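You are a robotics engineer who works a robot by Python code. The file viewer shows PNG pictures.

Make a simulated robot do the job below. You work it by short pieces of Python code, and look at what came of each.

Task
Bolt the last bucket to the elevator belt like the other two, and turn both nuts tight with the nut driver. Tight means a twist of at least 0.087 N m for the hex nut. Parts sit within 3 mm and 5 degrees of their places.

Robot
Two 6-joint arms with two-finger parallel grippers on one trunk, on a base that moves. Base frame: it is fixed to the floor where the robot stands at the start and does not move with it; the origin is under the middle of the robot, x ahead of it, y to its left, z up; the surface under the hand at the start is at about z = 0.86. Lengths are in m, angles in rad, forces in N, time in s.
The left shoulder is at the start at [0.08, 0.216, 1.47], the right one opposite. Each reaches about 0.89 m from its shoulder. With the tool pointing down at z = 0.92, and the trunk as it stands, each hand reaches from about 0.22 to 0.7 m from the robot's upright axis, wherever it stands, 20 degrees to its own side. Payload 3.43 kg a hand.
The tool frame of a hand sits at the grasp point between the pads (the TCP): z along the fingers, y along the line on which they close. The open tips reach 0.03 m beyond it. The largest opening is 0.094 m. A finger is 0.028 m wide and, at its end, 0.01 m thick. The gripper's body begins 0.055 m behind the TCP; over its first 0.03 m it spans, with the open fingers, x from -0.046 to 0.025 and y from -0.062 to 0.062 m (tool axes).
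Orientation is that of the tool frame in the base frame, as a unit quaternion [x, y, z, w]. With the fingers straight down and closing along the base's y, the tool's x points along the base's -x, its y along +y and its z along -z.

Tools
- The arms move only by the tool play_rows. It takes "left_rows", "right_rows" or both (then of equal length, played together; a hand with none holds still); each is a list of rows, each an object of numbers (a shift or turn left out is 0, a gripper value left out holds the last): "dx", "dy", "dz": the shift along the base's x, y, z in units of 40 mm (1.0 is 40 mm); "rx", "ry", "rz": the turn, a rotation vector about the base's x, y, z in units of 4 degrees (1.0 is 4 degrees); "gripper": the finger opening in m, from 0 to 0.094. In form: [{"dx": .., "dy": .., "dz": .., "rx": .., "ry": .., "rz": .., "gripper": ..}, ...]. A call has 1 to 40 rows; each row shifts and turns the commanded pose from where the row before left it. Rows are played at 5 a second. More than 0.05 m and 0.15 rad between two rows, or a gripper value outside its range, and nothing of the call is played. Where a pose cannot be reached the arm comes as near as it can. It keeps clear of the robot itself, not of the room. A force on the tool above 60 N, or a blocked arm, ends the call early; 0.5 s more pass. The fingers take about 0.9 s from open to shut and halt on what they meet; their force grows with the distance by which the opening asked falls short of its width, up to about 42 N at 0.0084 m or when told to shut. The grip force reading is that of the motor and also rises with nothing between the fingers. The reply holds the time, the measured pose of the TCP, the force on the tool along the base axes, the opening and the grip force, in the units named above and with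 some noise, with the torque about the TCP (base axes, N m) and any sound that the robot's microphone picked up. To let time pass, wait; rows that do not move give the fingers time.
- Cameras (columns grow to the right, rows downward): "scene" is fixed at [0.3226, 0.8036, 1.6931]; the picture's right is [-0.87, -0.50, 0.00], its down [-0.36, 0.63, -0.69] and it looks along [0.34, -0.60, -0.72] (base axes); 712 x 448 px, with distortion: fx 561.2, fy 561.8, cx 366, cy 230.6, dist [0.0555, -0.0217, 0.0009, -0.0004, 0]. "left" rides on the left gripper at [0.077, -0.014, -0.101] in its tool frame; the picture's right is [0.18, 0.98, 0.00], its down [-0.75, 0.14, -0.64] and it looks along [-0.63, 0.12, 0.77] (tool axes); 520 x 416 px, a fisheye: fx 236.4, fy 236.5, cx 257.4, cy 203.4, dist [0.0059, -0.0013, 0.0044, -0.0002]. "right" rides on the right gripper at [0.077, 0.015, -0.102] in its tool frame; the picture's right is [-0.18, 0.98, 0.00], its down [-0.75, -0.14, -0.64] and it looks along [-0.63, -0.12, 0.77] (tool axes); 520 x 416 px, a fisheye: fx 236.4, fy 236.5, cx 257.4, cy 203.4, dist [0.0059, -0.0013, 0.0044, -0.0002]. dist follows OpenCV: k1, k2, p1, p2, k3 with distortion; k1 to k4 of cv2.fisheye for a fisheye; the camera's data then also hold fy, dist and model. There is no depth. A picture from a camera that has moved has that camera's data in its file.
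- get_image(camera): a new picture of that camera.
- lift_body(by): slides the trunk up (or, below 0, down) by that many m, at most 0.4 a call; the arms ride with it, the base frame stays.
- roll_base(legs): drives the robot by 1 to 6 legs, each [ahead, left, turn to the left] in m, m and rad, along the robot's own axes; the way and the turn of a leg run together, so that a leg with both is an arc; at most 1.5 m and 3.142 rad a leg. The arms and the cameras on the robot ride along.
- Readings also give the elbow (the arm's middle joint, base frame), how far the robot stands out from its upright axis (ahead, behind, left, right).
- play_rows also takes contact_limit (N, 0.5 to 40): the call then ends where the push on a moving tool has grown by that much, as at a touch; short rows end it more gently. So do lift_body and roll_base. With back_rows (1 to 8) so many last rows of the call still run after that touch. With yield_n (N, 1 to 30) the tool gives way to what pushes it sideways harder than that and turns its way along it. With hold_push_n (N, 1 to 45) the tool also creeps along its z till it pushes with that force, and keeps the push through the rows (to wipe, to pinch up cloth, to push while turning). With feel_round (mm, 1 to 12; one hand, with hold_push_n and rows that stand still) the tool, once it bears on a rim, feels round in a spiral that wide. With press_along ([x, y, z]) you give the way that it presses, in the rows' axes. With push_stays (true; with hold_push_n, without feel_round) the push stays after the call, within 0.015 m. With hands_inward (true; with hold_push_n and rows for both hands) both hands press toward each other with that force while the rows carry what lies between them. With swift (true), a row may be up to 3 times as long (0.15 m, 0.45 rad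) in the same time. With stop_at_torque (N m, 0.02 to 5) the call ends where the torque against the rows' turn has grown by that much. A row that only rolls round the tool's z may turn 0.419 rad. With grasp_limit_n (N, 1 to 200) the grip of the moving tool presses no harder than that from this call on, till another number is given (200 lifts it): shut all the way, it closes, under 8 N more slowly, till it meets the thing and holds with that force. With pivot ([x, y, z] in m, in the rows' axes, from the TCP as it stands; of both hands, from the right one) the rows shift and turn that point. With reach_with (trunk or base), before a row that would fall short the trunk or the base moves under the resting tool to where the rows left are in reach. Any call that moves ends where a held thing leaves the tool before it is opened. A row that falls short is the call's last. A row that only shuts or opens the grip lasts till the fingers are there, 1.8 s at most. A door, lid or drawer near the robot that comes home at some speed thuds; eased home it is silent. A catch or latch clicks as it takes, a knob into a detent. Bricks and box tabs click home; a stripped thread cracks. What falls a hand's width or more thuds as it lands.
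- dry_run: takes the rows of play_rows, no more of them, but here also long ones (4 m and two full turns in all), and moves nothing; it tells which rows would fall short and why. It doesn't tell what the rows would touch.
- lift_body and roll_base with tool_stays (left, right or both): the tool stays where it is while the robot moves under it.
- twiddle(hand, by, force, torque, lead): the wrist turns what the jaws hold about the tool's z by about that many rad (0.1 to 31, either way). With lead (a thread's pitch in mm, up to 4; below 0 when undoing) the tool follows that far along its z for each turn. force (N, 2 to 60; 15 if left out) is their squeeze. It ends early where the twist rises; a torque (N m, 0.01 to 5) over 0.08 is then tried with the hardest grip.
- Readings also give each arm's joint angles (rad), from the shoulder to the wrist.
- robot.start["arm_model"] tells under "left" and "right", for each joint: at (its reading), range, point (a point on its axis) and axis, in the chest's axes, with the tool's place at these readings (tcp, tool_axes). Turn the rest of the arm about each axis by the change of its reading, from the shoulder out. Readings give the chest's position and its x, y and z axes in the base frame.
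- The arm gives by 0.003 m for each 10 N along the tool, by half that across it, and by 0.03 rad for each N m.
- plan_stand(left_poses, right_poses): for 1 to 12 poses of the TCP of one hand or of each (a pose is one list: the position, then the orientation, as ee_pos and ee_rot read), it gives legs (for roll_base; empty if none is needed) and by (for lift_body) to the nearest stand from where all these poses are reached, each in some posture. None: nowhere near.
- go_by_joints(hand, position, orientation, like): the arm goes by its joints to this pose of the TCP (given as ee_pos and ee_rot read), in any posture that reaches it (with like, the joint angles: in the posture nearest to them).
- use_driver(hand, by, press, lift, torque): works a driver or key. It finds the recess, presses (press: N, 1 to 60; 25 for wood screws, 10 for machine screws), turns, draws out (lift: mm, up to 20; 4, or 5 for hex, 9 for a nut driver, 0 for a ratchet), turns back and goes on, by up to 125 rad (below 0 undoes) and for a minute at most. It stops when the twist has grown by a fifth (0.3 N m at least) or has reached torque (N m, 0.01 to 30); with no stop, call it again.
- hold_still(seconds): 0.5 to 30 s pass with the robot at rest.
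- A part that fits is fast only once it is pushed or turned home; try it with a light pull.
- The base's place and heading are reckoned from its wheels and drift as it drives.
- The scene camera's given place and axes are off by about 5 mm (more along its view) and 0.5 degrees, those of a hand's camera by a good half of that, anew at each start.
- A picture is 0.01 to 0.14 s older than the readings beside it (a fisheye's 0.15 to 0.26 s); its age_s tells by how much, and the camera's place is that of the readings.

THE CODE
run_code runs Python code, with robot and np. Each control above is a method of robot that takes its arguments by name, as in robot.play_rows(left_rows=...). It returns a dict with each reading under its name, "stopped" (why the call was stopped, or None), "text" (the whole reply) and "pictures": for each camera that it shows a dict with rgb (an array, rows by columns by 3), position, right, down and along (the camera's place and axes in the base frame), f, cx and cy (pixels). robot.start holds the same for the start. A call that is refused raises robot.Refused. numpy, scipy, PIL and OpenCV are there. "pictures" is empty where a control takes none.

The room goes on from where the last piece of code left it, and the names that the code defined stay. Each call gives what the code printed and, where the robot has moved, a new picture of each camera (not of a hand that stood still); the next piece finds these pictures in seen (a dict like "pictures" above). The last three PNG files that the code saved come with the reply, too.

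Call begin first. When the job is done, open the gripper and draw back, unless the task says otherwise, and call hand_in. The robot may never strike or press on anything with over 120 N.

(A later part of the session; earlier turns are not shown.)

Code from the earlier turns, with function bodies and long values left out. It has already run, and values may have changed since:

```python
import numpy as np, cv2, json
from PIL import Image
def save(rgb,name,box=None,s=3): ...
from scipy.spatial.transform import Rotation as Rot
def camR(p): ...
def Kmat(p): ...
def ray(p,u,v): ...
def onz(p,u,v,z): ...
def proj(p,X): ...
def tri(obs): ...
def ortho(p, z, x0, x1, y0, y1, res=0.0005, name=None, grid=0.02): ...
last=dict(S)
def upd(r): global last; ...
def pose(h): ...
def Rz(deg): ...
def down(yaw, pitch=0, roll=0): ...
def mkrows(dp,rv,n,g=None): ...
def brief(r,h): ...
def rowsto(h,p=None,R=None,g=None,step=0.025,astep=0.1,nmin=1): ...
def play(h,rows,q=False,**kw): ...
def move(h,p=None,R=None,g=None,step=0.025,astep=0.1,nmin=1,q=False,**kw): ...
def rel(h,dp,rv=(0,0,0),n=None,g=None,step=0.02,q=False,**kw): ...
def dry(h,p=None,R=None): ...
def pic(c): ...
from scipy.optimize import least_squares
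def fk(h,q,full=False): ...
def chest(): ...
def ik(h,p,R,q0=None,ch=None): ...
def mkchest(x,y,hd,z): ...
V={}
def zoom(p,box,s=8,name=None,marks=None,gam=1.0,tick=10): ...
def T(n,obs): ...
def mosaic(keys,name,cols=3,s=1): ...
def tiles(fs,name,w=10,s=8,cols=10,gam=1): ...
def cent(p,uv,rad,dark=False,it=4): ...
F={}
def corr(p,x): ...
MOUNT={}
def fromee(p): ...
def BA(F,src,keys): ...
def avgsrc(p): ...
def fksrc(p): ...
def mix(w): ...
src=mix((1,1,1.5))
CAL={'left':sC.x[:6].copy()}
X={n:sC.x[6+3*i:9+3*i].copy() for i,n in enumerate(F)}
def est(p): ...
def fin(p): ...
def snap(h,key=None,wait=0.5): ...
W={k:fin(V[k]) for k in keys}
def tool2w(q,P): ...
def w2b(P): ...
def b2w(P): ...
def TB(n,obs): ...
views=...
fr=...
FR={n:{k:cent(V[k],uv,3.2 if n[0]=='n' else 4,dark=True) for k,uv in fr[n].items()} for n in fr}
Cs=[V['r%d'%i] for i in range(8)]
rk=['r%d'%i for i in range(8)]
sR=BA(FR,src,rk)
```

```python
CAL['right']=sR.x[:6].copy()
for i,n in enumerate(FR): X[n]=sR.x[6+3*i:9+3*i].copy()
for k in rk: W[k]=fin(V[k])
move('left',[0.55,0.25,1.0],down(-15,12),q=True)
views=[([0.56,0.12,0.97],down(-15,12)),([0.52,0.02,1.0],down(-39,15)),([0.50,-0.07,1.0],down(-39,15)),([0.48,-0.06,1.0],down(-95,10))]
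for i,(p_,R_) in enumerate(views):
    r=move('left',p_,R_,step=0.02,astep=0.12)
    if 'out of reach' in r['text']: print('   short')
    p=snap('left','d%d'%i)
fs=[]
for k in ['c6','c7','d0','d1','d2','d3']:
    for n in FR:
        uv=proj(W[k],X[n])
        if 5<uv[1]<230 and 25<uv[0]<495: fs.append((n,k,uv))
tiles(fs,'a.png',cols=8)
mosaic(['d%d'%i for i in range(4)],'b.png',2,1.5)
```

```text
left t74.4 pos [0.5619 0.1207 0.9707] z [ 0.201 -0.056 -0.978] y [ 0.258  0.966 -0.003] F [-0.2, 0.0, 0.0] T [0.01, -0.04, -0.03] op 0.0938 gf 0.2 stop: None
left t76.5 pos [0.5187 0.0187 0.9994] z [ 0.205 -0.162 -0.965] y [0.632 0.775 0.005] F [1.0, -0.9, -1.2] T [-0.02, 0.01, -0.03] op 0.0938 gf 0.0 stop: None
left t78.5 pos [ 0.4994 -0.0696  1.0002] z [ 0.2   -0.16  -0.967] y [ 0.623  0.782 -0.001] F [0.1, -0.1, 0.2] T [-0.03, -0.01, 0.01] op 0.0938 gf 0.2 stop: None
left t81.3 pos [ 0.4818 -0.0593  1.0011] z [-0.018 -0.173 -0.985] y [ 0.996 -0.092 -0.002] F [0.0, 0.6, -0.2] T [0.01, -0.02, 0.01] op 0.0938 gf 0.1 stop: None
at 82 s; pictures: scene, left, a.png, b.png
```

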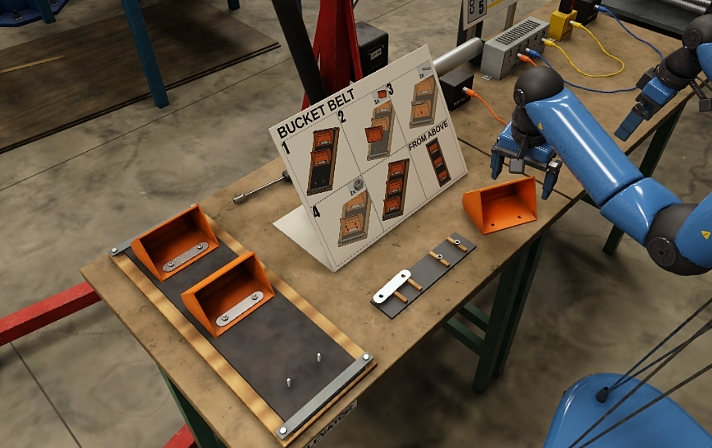

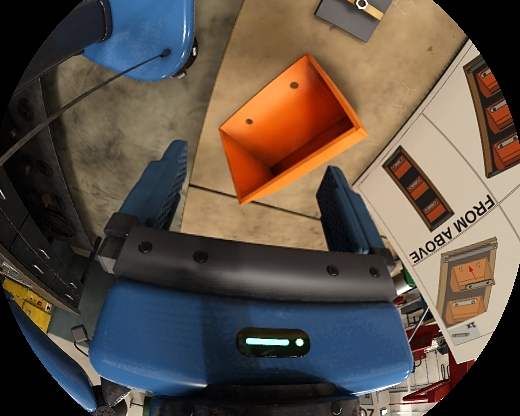

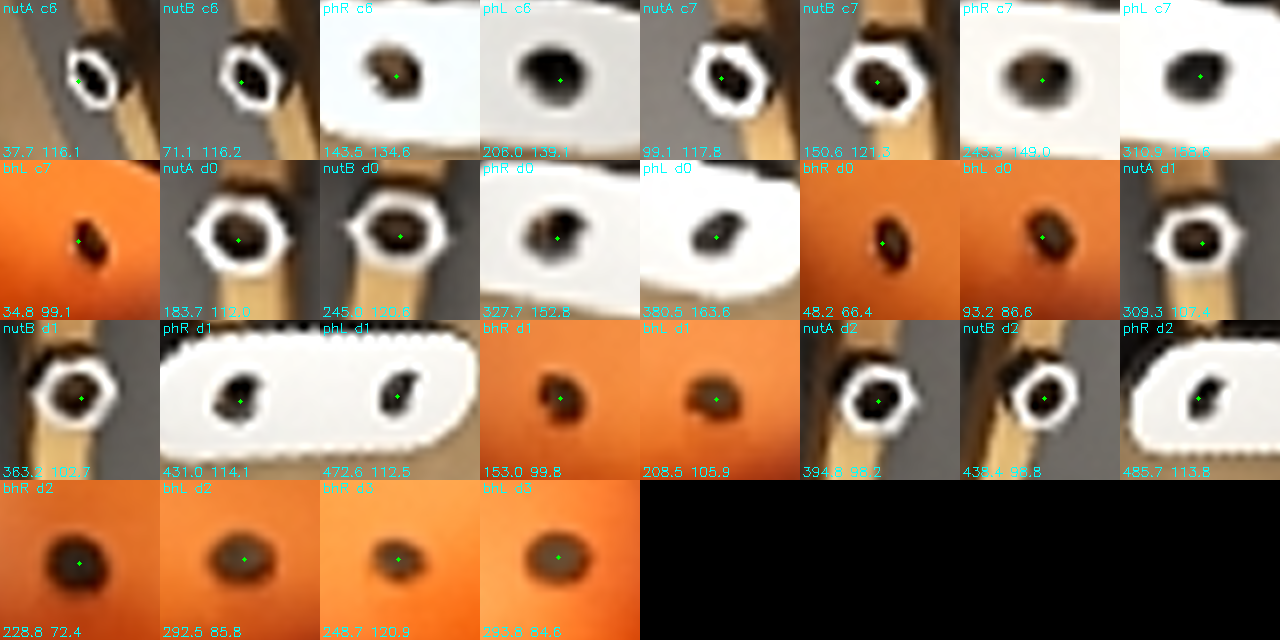

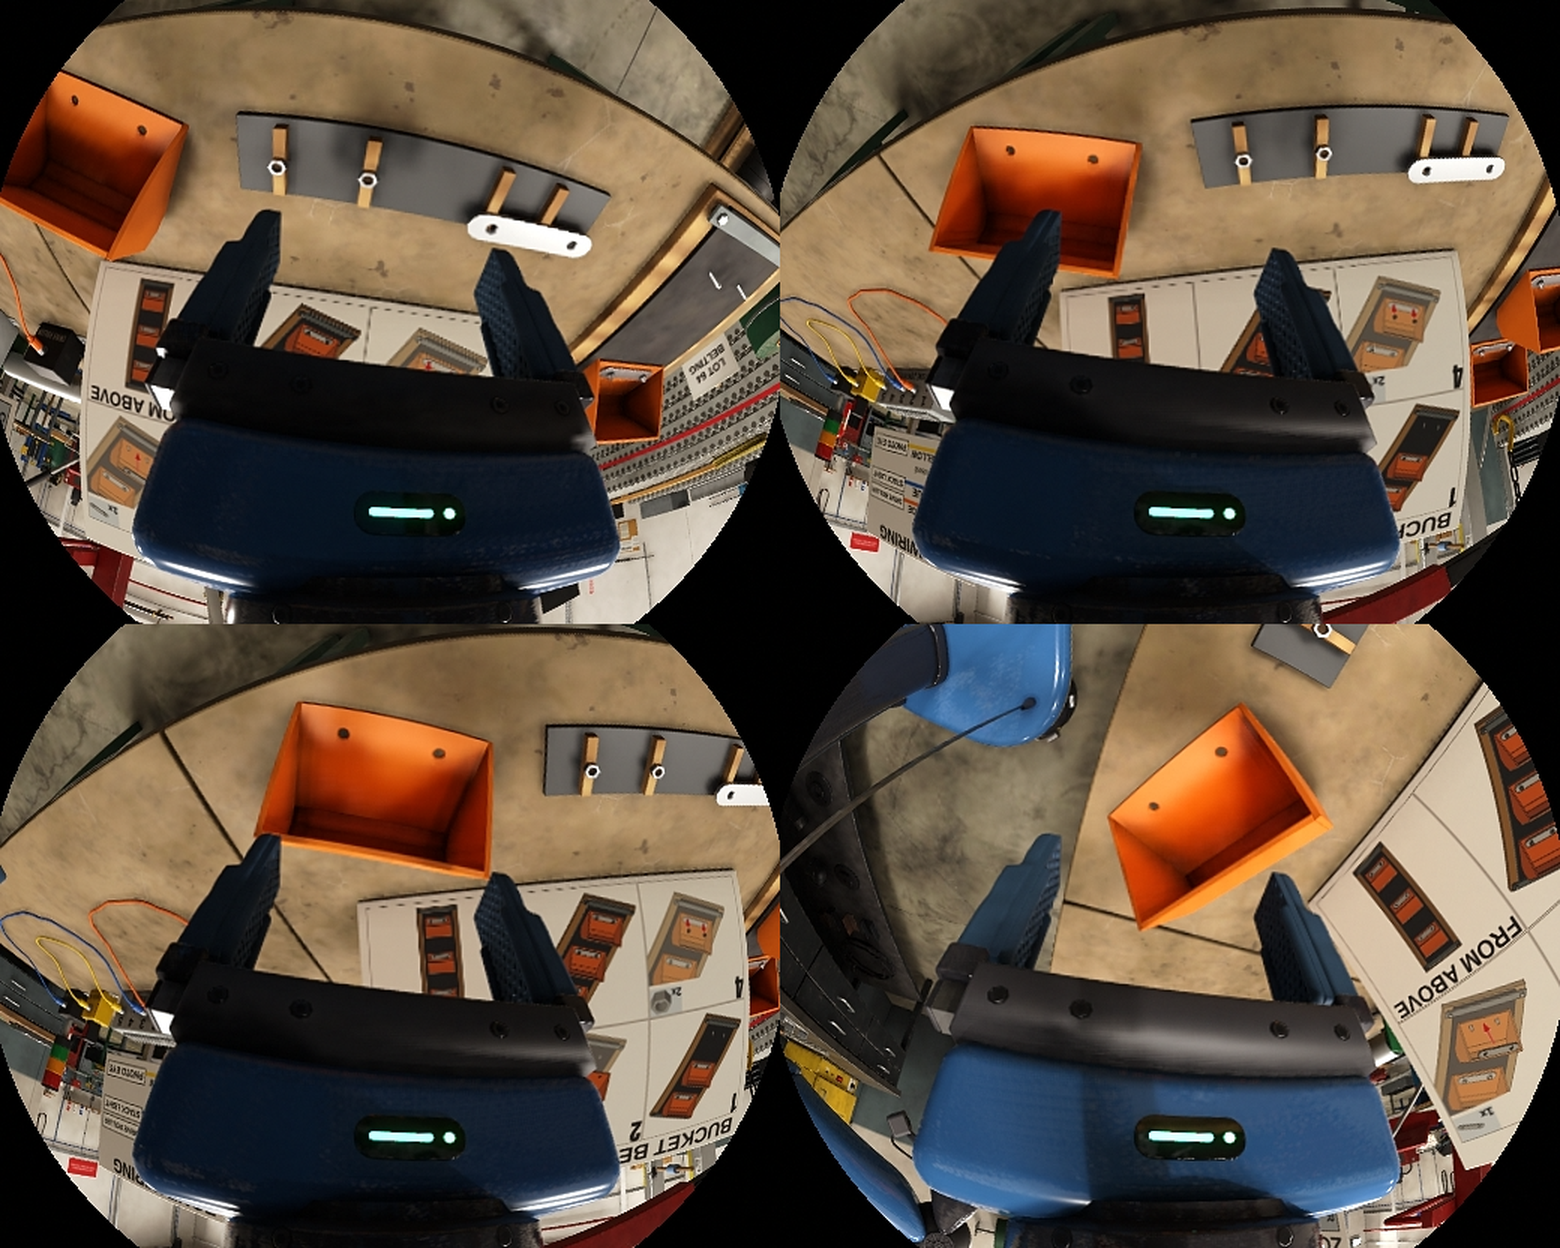

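```python
FA={n:dict(F[n]) for n in F}
for n in FA:
    for k in ['s1','s2']: FA[n].pop(k,None)
for n in FR: FA[n]=dict(FR[n])
FA['phR'].pop('r7')
for n,k,uv in fs: FA[n][k]=cent(V[k],uv,3.0 if n[0]=='n' else 4.5,dark=True)
V['sc3']=seen['scene']
scobs={'studR':(318.4,354),'studL':(288.3,379.2),'boltR':(365.6,356.2),'boltL':(282.6,430),'phR':(403.2,275.7),'phL':(380.8,296),'bhR':(519,216.6),'bhL':(492.3,224.3),'nutA':(456.8,241.6),'nutB':(439.2,255.8)}
for n,uv in scobs.items(): FA[n]['sc3']=cent(V['sc3'],uv,2,dark=True) if n[:2] in('ph','bh') else uv
SRC={k:src(V[k]) for n in FA for k in FA[n] if k!='sc3'};SRC['sc3']=V['sc3']
names=list(FA)
def f(x):
    cams={k:corr(p,x[12:18] if k=='sc3' else (x[:6] if p['hand']=='left' else x[6:12])) for k,p in SRC.items()}
    res=[]
    for i,n in enumerate(names):
        for k,uv in FA[n].items(): res+=list(proj(cams[k],x[18+3*i:21+3*i])-uv)
    return np.r_[res,x[:18]/np.array([.003,.003,.006,.005,.005,.005]*2+[.005,.005,.01,.009,.009,.009])*0.5]
s=least_squares(f,np.r_[CAL['left'],CAL['right'],np.zeros(6),np.ravel([X[n] for n in names])],x_scale=0.001)
print(np.sqrt(np.mean(s.fun[:-18]**2)),s.x[:18].reshape(3,6))
CAL['left'],CAL['right'],CAL['scene']=s.x[:18].reshape(3,6)
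for i,n in enumerate(names): X[n]=s.x[18+3*i:21+3*i].copy();print(n,X[n])
for k in list(W): W[k]=fin(V[k])
def scn(p): return corr(p,CAL['scene'])
O=(X['studR']+X['studL'])/2;O0=np.array([O[0],O[1],0])
for a,b in [('studR','studL'),('boltR','boltL'),('phR','phL'),('bhR','bhL')]: d=X[b]-X[a];print(a,np.linalg.norm(d),-np.degrees(np.arctan2(d[0],d[1])))
zoom(W['d3'],(205,45,380,215),6,'a.png',gam=0.8)
zoom(W['d2'],(160,40,340,180),6,'b.png',gam=0.8)
zoom(W['d0'],(0,35,140,185),6,'c.png',gam=0.8)
```

```text
0.31832525948928053 [[-0.0002 -0.001  -0.0085 -0.0039  0.0101 -0.0044]
 [ 0.0005 -0.0017 -0.0009  0.0003  0.0028 -0.0005]
 [-0.0036 -0.0016 -0.0056  0.0075 -0.0036  0.0006]]
boltR [0.5771 0.3756 0.885 ]
boltL [0.6222 0.5456 0.8851]
studR [0.6435 0.4158 0.8943]
studL [0.6598 0.4774 0.8945]
nutA [0.5525 0.054  0.8778]
nutB [0.5669 0.1072 0.8777]
phR [0.6066 0.1857 0.8758]
phL [0.6196 0.248  0.8762]
bhR [ 0.4716 -0.0915  0.8619]
bhL [ 0.5126 -0.0425  0.8619]
studR 0.06373864368876721 -14.793940707718939
boltR 0.17587562195182727 -14.838007930848578
phR 0.063640190983296 -11.75834615500199
bhR 0.0639426890685506 -39.89553644521667
at 82 s; pictures: a.png, b.png, c.png
```

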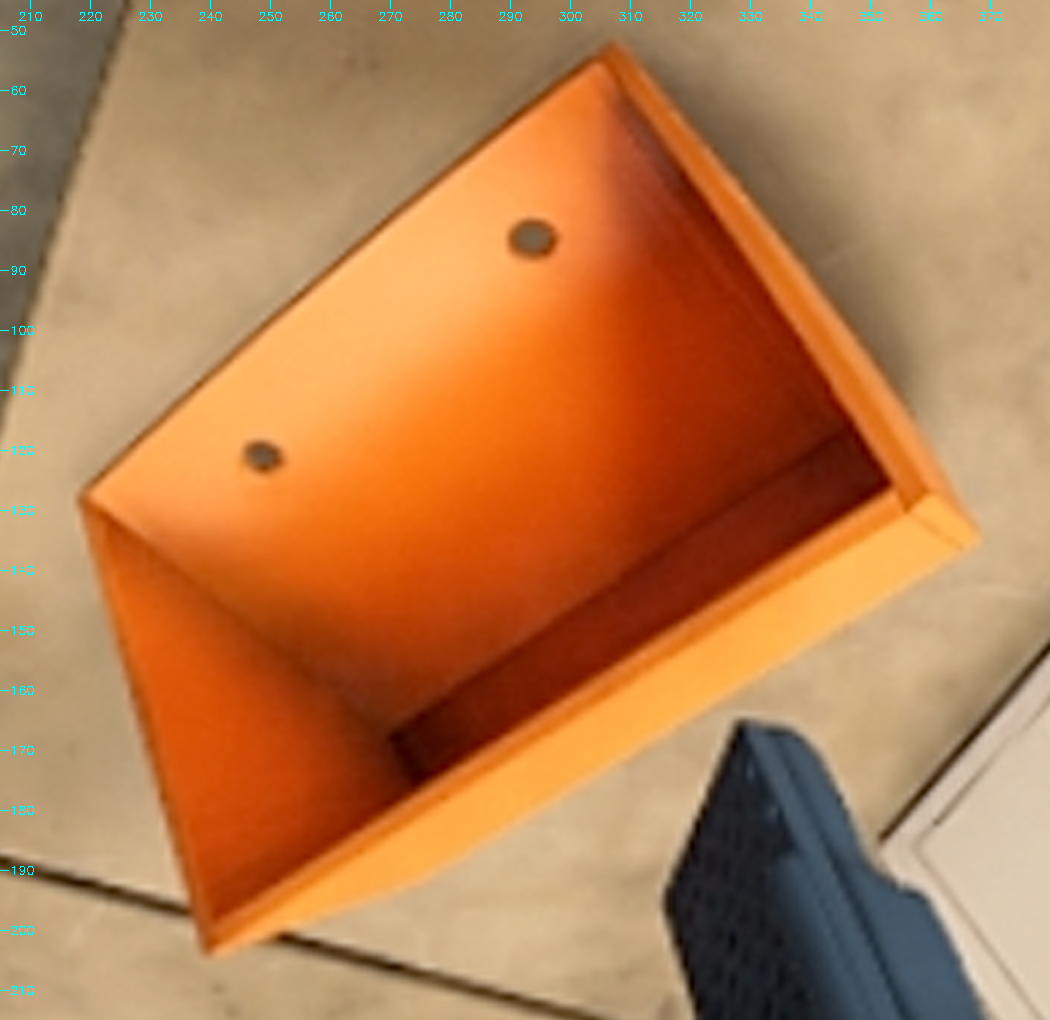

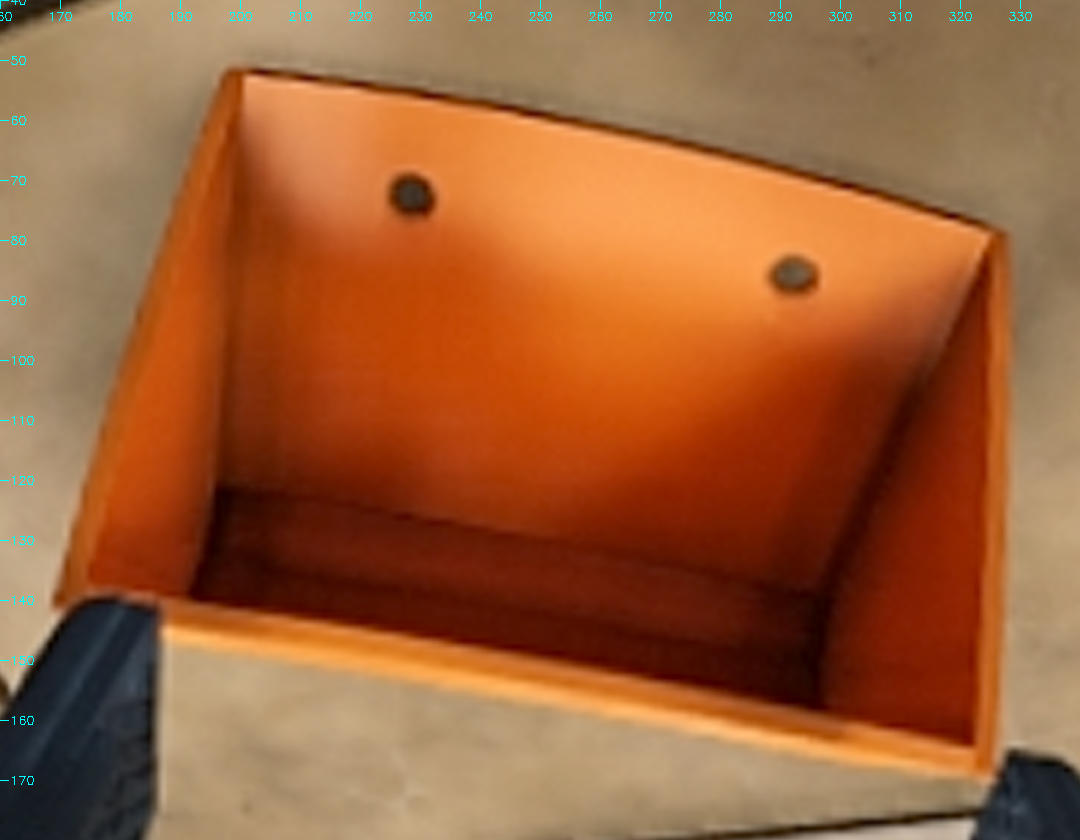

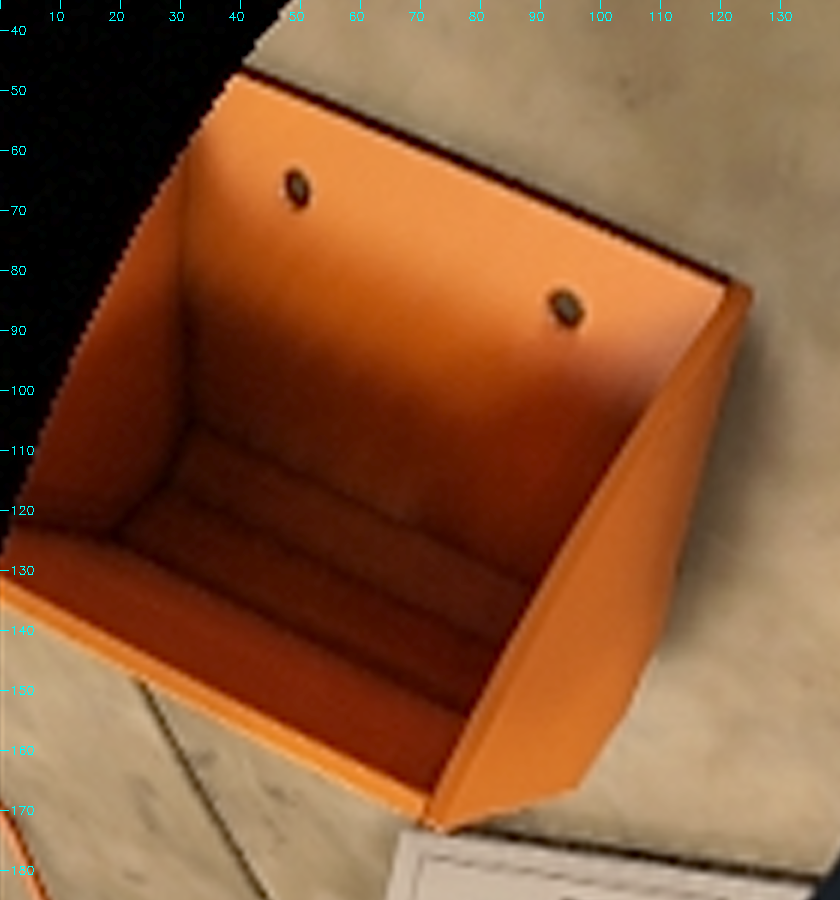

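```python
YK=-39.9;OK_=(X['bhR']+X['bhL'])/2;OK_[2]=0.859;RK=Rz(YK)
def w2k(P): return RK.inv().apply(np.array(P)-OK_)
def k2w(P): return RK.apply(np.array(P,float))+OK_
def TK(n,obs):
    Xp,e=tri(obs);print(n,'bk',w2k(Xp)*1000,e);return Xp
s3=scn(V['sc3'])
TK('front bottom L',[(W['d3'],307.6,51.5),(W['d2'],328,78.5),(W['d0'],125.5,83),(s3,482.3,234.7)])
TK('front bottom R',[(W['d3'],217.6,127.8),(W['d2'],197,51.3),(s3,536.6,219.5)])
TK('lip L inner',[(W['d3'],354,126.5),(W['d2'],322,164.5),(W['d0'],71,168)])
TK('lip L outer',[(W['d3'],360,127),(W['d2'],326,169.5),(W['d0'],75,173.6)])
TK('lip R outer',[(W['d3'],239.5,204),(W['d2'],168.7,140.7),(s3,534.5,175.5)])
TK('inner back R',[(W['d3'],269.5,168),(W['d2'],196,121.5),(W['d0'],31.5,105.5)])
TK('inner back2 R',[(W['d2'],194.2,132.5),(W['d0'],28.5,115)])
TK('back top L',[(W['d3'],368.3,135),(W['d0'],96,166.3),(s3,462.8,193.6)])
def onplane(p,u,v,P,n):
    d=ray(p,u,v);o=p['position'];return o+d*((np.array(P)-o)@n)/(d@n)
nv=RK.apply([0,1,0])
for uv in [(125.5,83),(110.5,140),(104.5,153.5),(96,166.3),(75,173.6)]: print(w2k(onplane(W['d0'],*uv,k2w([0,0.0635,0]),nv))*1000)
# belt height from stud feet
for k in ['c7','c6','c8']:
    pass
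zs=np.arange(0.872,0.882,0.002)
ims=[]
for k in ['c8','c9','c12']:
    for n in ['studR','studL']:
        pts=[[X[n][0],X[n][1],z] for z in [0.8945,0.88,0.876,0.872]];uv=proj(W[k],pts);c=uv.mean(0)
        ims.append(zoom(W[k],(c[0]-18,c[1]-18,int(c[0]-18)+36,int(c[1]-18)+36),7,marks=uv,gam=0.6,tick=1000))
mosaic(ims,'a.png',3)
```

```text
front bottom L bk [-18.1123  64.4766   0.2749] [array([-0.1,  0.1]), array([0.1, 0.1]), array([-0.1,  0.2]), array([0.1, 0.1])]
front bottom R bk [-17.2463 -65.6439  -0.6652] [array([0.7, 0.1]), array([ 0.5, -0.2]), array([ 0.5, -0. ])]
lip L inner bk [23.683  60.5216 84.9516] [array([-0.3,  0. ]), array([0. , 0.1]), array([0.2, 0.1])]
lip L outer bk [26.3661 65.0633 86.5179] [array([ 0.9, -0.1]), array([-0.2, -0.3]), array([-0.5, -0.2])]
lip R outer bk [ 26.4446 -65.5347  86.2858] [array([ 0.2, -0.4]), array([ 0.1, -0. ]), array([ 0.1, -0.2])]
inner back R bk [ 67.0666 -61.6733   2.7865] [array([ 0.8, -0.3]), array([-0.2, -0.2]), array([-0.5, -0.1])]
inner back2 R bk [ 79.0721 -61.8161   8.7169] [array([-0. , -0.2]), array([-0. ,  0.2])]
back top L bk [80.0334 64.0297 32.3563] [array([-0.5, -0.6]), array([0., 0.]), array([-0.2, -0.4])]
[-16.3069  63.5     -2.6676]
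[70.1542 63.5    -5.1175]
[82.7217 63.5     7.7923]
[81.6816 63.5    31.2033]
[32.2    63.5    82.9443]
at 82 s; pictures: a.png
```

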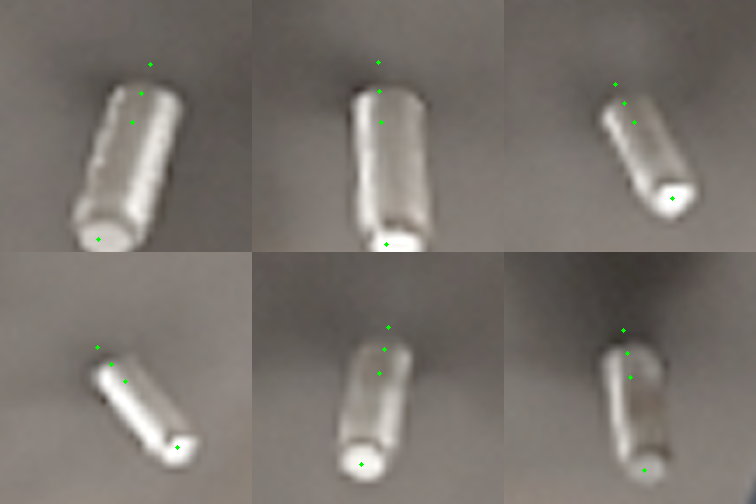

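```python
YB=-14.82;RB=Rz(YB)
def cur(h):
    pe,Re=pose(h);pp,RR=fk(h,last[h+'_joint angles']);cp,cR=chest()
    U,_,Vt=np.linalg.svd(cR@RR)
    return (pe+1.3*(cp+cR@pp))/2.3,Rot.from_matrix([Re.as_matrix(),U@Vt]).mean([1,1.3])
def rowsto(h,p=None,R=None,g=None,step=0.025,astep=0.1,nmin=1):
    p0,R0=cur(h)
    dp=np.zeros(3) if p is None else np.array(p,float)-p0
    rv=np.zeros(3) if R is None else (R*R0.inv()).as_rotvec()
    n=int(max(nmin,np.ceil(np.linalg.norm(dp)/step),np.ceil(np.linalg.norm(rv)/astep)))
    return mkrows(dp,rv,n,g)
def brief(r,h):
    p,R=cur(h)
    print(h,'t%.1f'%r['time'],'pos',p,'z',R.apply([0,0,1]).round(3),'y',R.apply([0,1,0]).round(3),'F',r.get(h+'_mean force',r[h+'_wrist_force']),'T',r[h+'_wrist_torque'],'op',r[h+'_opening'],'gf',r[h+'_gripper_force'],'stop:',r['stopped'])
    for l in r['text'].split('\n'):
        if not any(l.startswith(a) for a in ['time:','left_','right_','trunk travel','robot x','stands out','chest ','left joints allow','right joints allow']): print('   >>',l)
def grip(h,g,n=2,q=False,**kw): return play(h,[dict(gripper=float(g))]+[dict() if False else dict(dx=0.0) for _ in range(n-1)],q=q,**kw)
Rg=down(YK,35);pg=k2w([0.0205,-0.0632,0.0490]);zg=Rg.apply([0,0,1])
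pre=pg-0.075*zg
for p_ in [pre,pg]: print(ik('left',p_,Rg))
print(ik('left',b2w([0.0205,-0.0632,0.8775+0.049]),down(YB,35)))
move('left',pre+[0,0,0.02],Rg,g=0.03)
move('left',pre,Rg)
q=snap('left','e0')
zoom(q,(130,20,420,260),4,'a.png',marks=proj(q,[X['bhR'],X['bhL'],pg,pg+0.03*zg,tool2w(q,[0,0,0.03]),tool2w(q,[0.014,0,0.03])]),gam=0.8)
```

```text
(array([-0.7415,  0.0048,  0.    ,  1.7726, -0.0279, -1.1672,  0.048 ]), np.float64(1.1287299934705481e-08))
(array([-0.7366,  0.1279,  0.    ,  1.4334, -0.0281, -0.9511,  0.0495]), np.float64(5.1595820413456425e-14))
(array([ 0.3997,  0.4375,  0.    ,  1.0486,  0.424 , -1.0226, -0.7957]), np.float64(3.675791313217188e-13))
left t84.5 pos [ 0.434  -0.1006  0.9892] z [ 0.439 -0.368 -0.82 ] y [0.644 0.765 0.001] F [-0.1, 0.5, -0.5] T [-0.01, 0.03, -0.02] op 0.0297 gf 0.1 stop: None
left t85.2 pos [ 0.4346 -0.1012  0.9699] z [ 0.444 -0.363 -0.819] y [0.635 0.772 0.002] F [-0.6, -0.1, -0.8] T [-0.02, 0.0, 0.0] op 0.0297 gf 0.0 stop: None
at 86 s; pictures: scene, left, a.png
```

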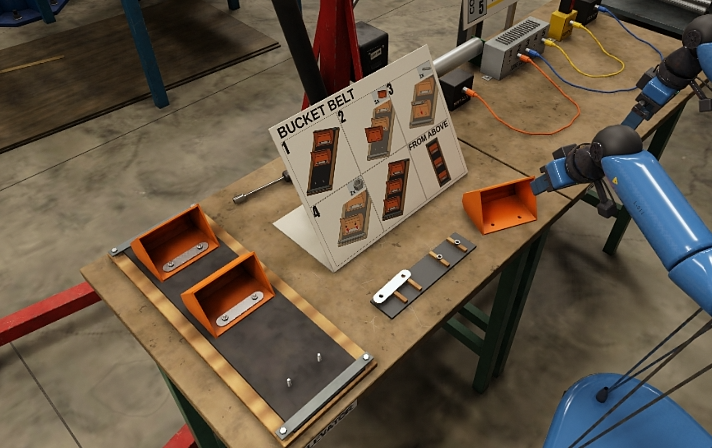

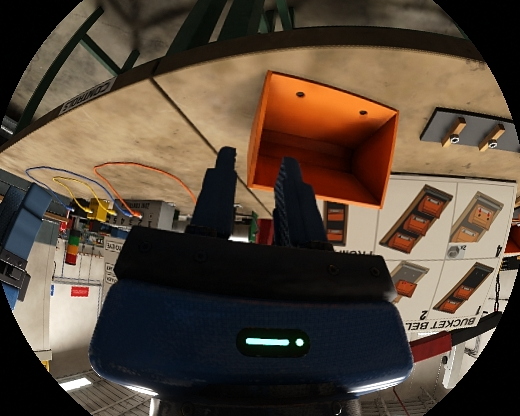

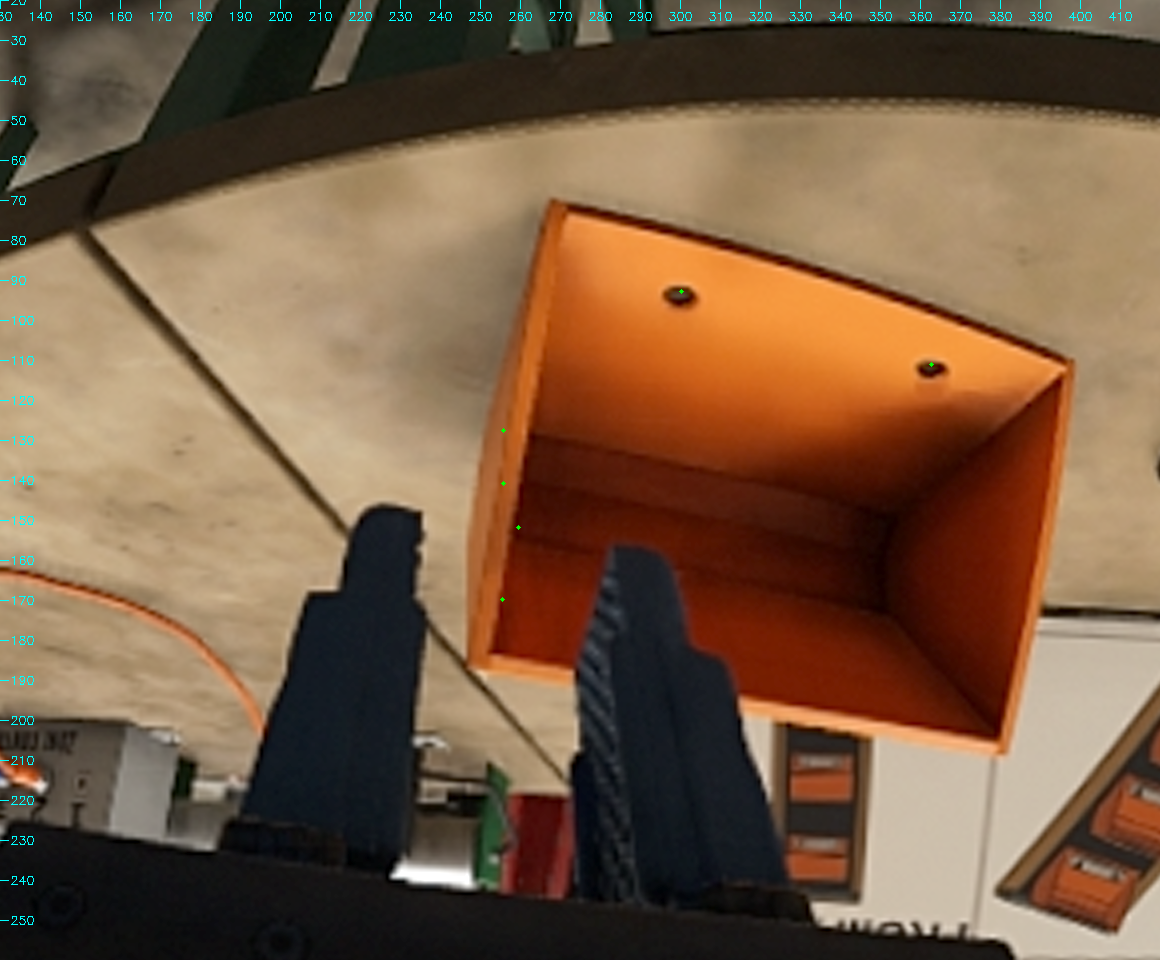

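```python
def w2t(q,P): return q['tcp'][1].inv().apply(np.array(P)-q['tcp'][0])
nx=q['tcp'][1].apply([1,0,0])
for uv in [(283.5,157),(296,158),(302.5,182),(311,185),(318,210),(326,241),(332,244),(235,148),(221,147),(215,168),(207,168),(190,226)]:
    print(uv,w2t(q,onplane(q,*uv,tool2w(q,[0.014,0,0]),nx))*1000)
move('left',pg,Rg,step=0.008,contact_limit=8)
grip('left',0.008,3)
q=snap('left','e1')
zoom(q,(180,0,480,260),4,'a.png',gam=0.8)
```

```text
(283.5, 157) [14.     15.8187 28.5379]
(296, 158) [14.     24.6626 30.4997]
(302.5, 182) [14.     24.5344  2.5699]
(311, 185) [14.     29.4528  1.0264]
(318, 210) [ 14.      29.1452 -20.3655]
(326, 241) [ 14.      28.8279 -40.8445]
(332, 244) [ 14.      31.4706 -42.268 ]
(235, 148) [ 14.     -16.0444  29.5227]
(221, 147) [ 14.     -24.9246  27.968 ]
(215, 168) [ 14.     -25.0251   2.4336]
(207, 168) [ 14.     -29.2639   1.2843]
(190, 226) [ 14.     -29.1167 -42.2218]
left t89.0 pos [ 0.4667 -0.1295  0.9081] z [ 0.44  -0.368 -0.819] y [0.643 0.766 0.002] F [0.3, 0.4, -0.4] T [-0.01, 0.03, -0.01] op 0.0297 gf 0.0 stop: None
left t90.2 pos [ 0.4666 -0.1284  0.9083] z [ 0.441 -0.367 -0.819] y [0.642 0.767 0.002] F [-0.12, 0.47, 0.49] T [-0.06, -0.01, 0.0] op 0.0085 gf 6.2 stop: None
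at 91 s; pictures: scene, left, a.png
```

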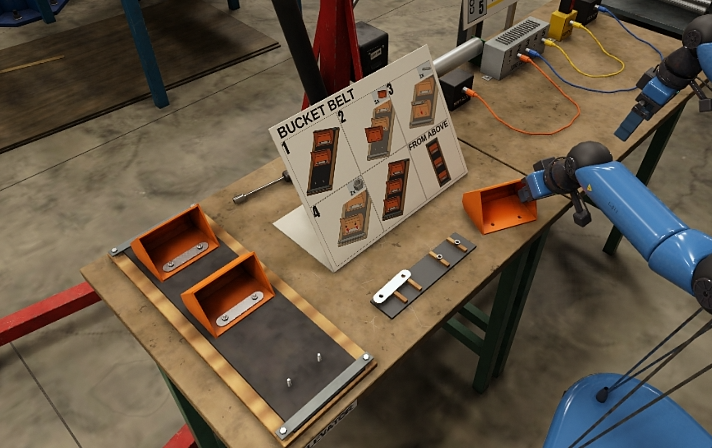

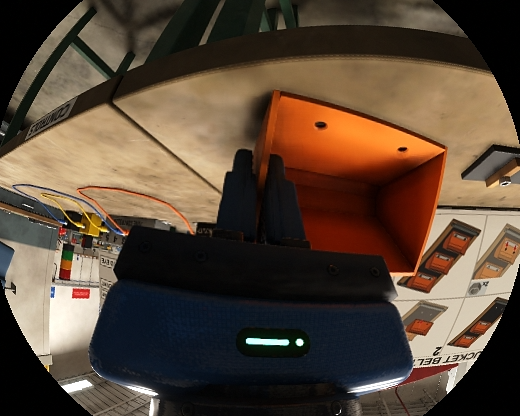

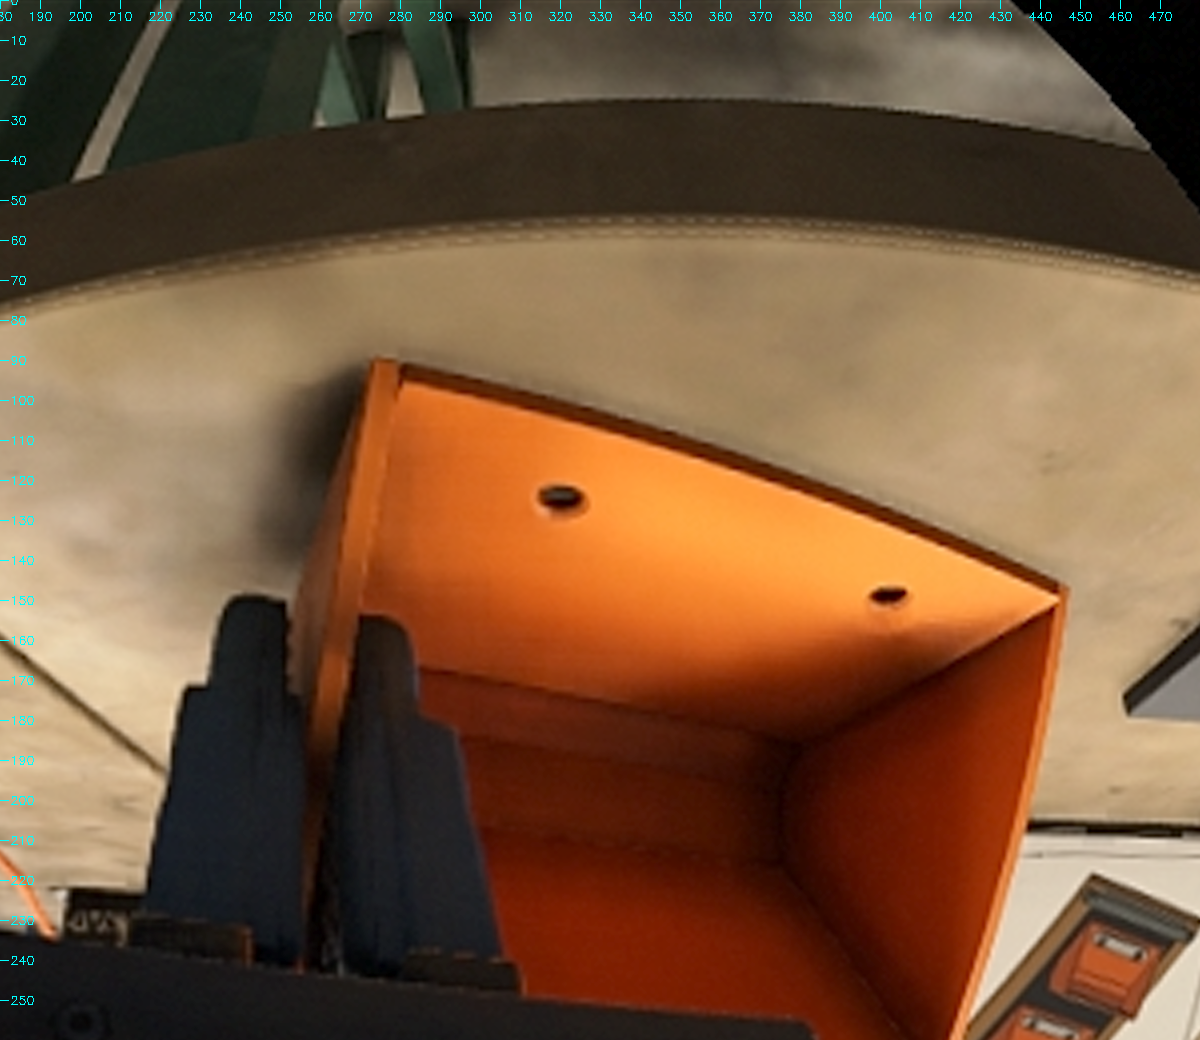

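```python
grip('left',0.0,4)
q=snap('left','e2')
rel('left',[0,0,0.04],n=5)
q=snap('left','e3');print(last['left_mean force'],last['left_wrist_torque'])
a=zoom(W['e2'],(240,70,460,290),3.5,gam=0.8);b=zoom(W['e3'],(240,70,460,290),3.5,gam=0.8)
Image.fromarray(np.hstack([a,b])).save('a.png')
zoom(W['e3'],(260,75,460,175),7,'b.png',gam=0.8)
```

```text
left t96.5 pos [ 0.4664 -0.1286  0.9083] z [ 0.441 -0.368 -0.819] y [0.642 0.767 0.001] F [-0.03, 0.46, 0.24] T [-0.04, 0.03, 0.04] op 0.0085 gf 5.8 stop: None
left t98.4 pos [ 0.4677 -0.1288  0.9475] z [ 0.437 -0.37  -0.82 ] y [ 0.644  0.765 -0.002] F [-0.4, -0.2, -1.6] T [-0.02, 0.07, 0.02] op 0.0085 gf 5.7 stop: None
[-0.3, 0.3, -1.6] [-0.03, 0.1, 0.02]
at 99 s; pictures: scene, left, a.png, b.png
```

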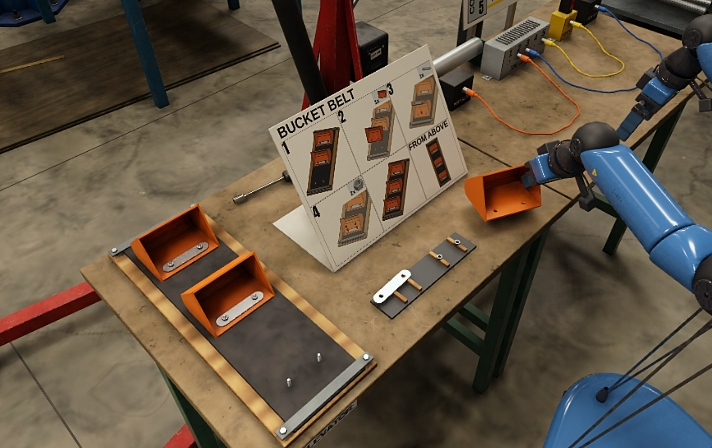

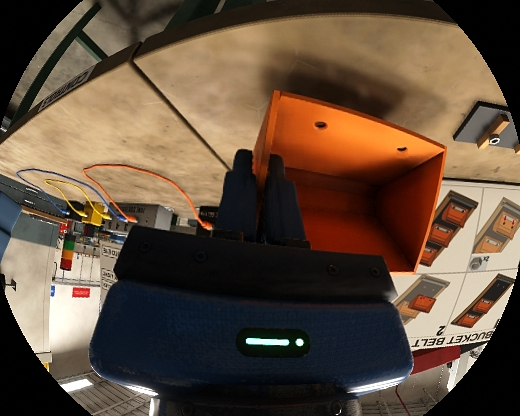

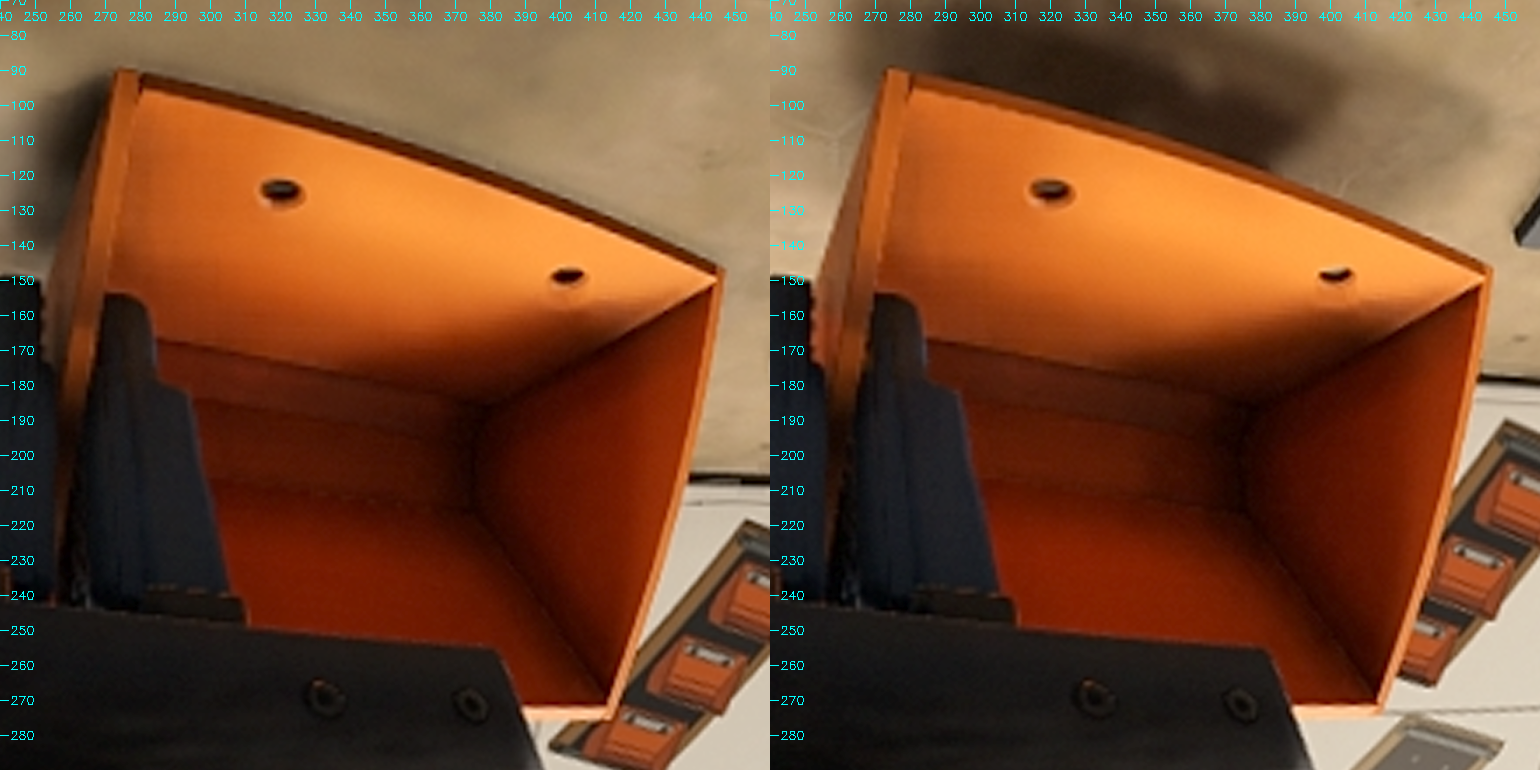

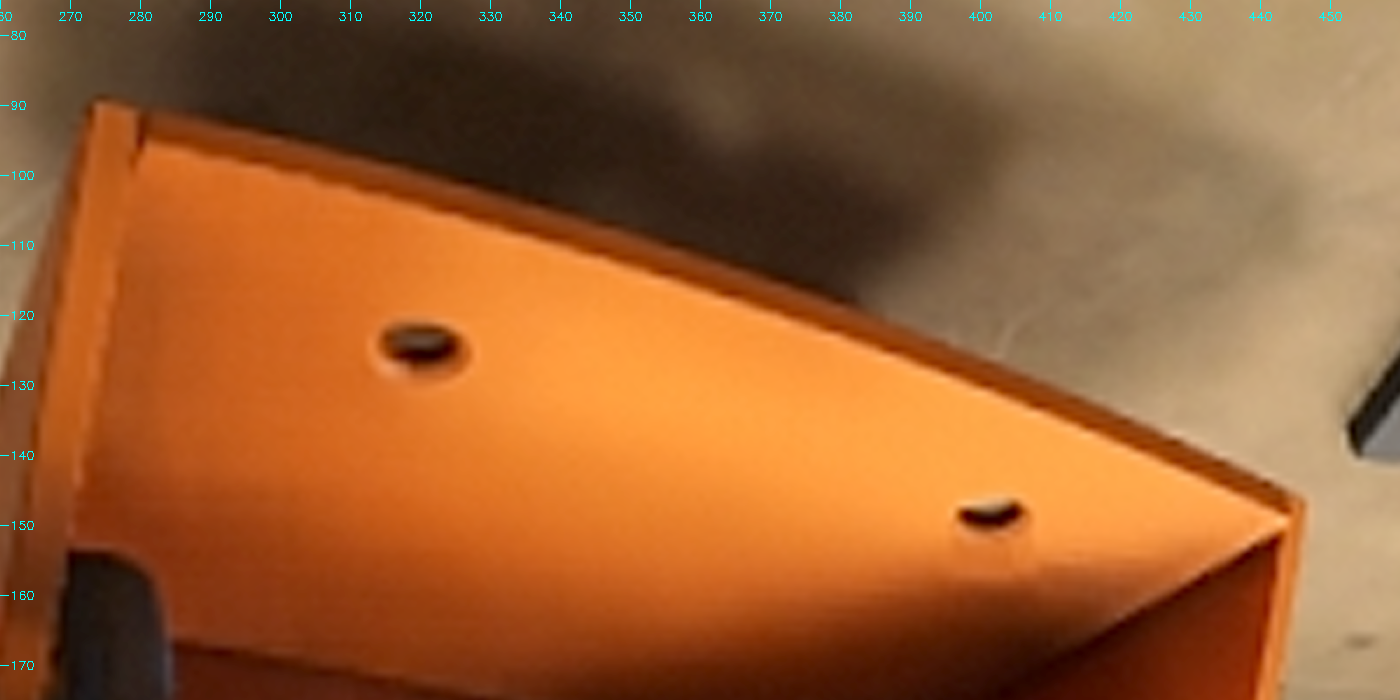

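```python
rel('left',[0,0,-0.039],n=8,contact_limit=4)
r=grip('left',0.02,4)
r=play('left',[dict(gripper=0.0)]*5)
print(r['text'])
q=snap('left','e4')
zoom(q,(200,120,340,270),7,'a.png',gam=0.5)
```

```text
left t101.0 pos [ 0.4674 -0.1282  0.9079] z [ 0.439 -0.37  -0.819] y [ 0.644  0.765 -0.   ] F [0.0, -0.1, -0.7] T [-0.03, 0.04, -0.03] op 0.0085 gf 5.3 stop: None
left t102.4 pos [ 0.4678 -0.1285  0.9082] z [ 0.44  -0.37  -0.819] y [ 0.644  0.765 -0.   ] F [0.18, -0.01, -0.29] T [-0.01, 0.02, -0.01] op 0.0204 gf 0.2 stop: None
left t104.0 pos [ 0.468  -0.1287  0.9079] z [ 0.439 -0.37  -0.819] y [ 0.644  0.765 -0.   ] F [0.02, 0.35, -0.11] T [0.03, -0.02, 0.0] op 0.0078 gf 41.6 stop: None
time: 104.0
left_ee_pos: [0.4681, -0.1288, 0.9072]
left_ee_rot: [0.327, 0.896, -0.104, 0.283]
left_wrist_force: [0.4, -0.7, -0.1]
left_mean force: [0.02, 0.35, -0.11]
left_wrist_torque: [0.03, -0.02, 0.0]
left_opening: 0.0078
left_gripper_force: 41.6
left_joint angles: [-0.735, 0.129, 0.0, 1.433, -0.026, -0.951, 0.045]
left_elbow: [0.1417, 0.1599, 1.1139]
right_ee_pos: [0.3305, -0.3608, 1.0014]
right_ee_rot: [0.127, 0.983, -0.018, 0.128]
right_wrist_force: [-0.3, -0.2, 0.3]
right_mean force: [0.04, 0.0, -0.11]
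right_wrist_torque: [-0.02, 0.02, 0.03]
right_opening: 0.094
right_gripper_force: 0.1
right_joint angles: [0.583, -0.291, 0.0, 2.255, 0.08, -1.716, -0.304]
right_elbow: [0.0251, -0.1776, 1.1142]
left joints allow a turn about the tool's z of: [2.967, -2.967]
trunk travel left (down, up): [-0.801, 0.039]
robot x, y, heading: [-0.0004, 0.001, -0.003]
stands out: [0.498, 0.332, 0.314, 0.425]
chest position: [0.0009, 0.0, 1.4705]
chest axes: [[1.0, 0.0, -0.0002], [0.0, 1.0, 0.0001], [0.0002, -0.0001, 1.0]]
at 105 s; pictures: scene, left, a.png
```

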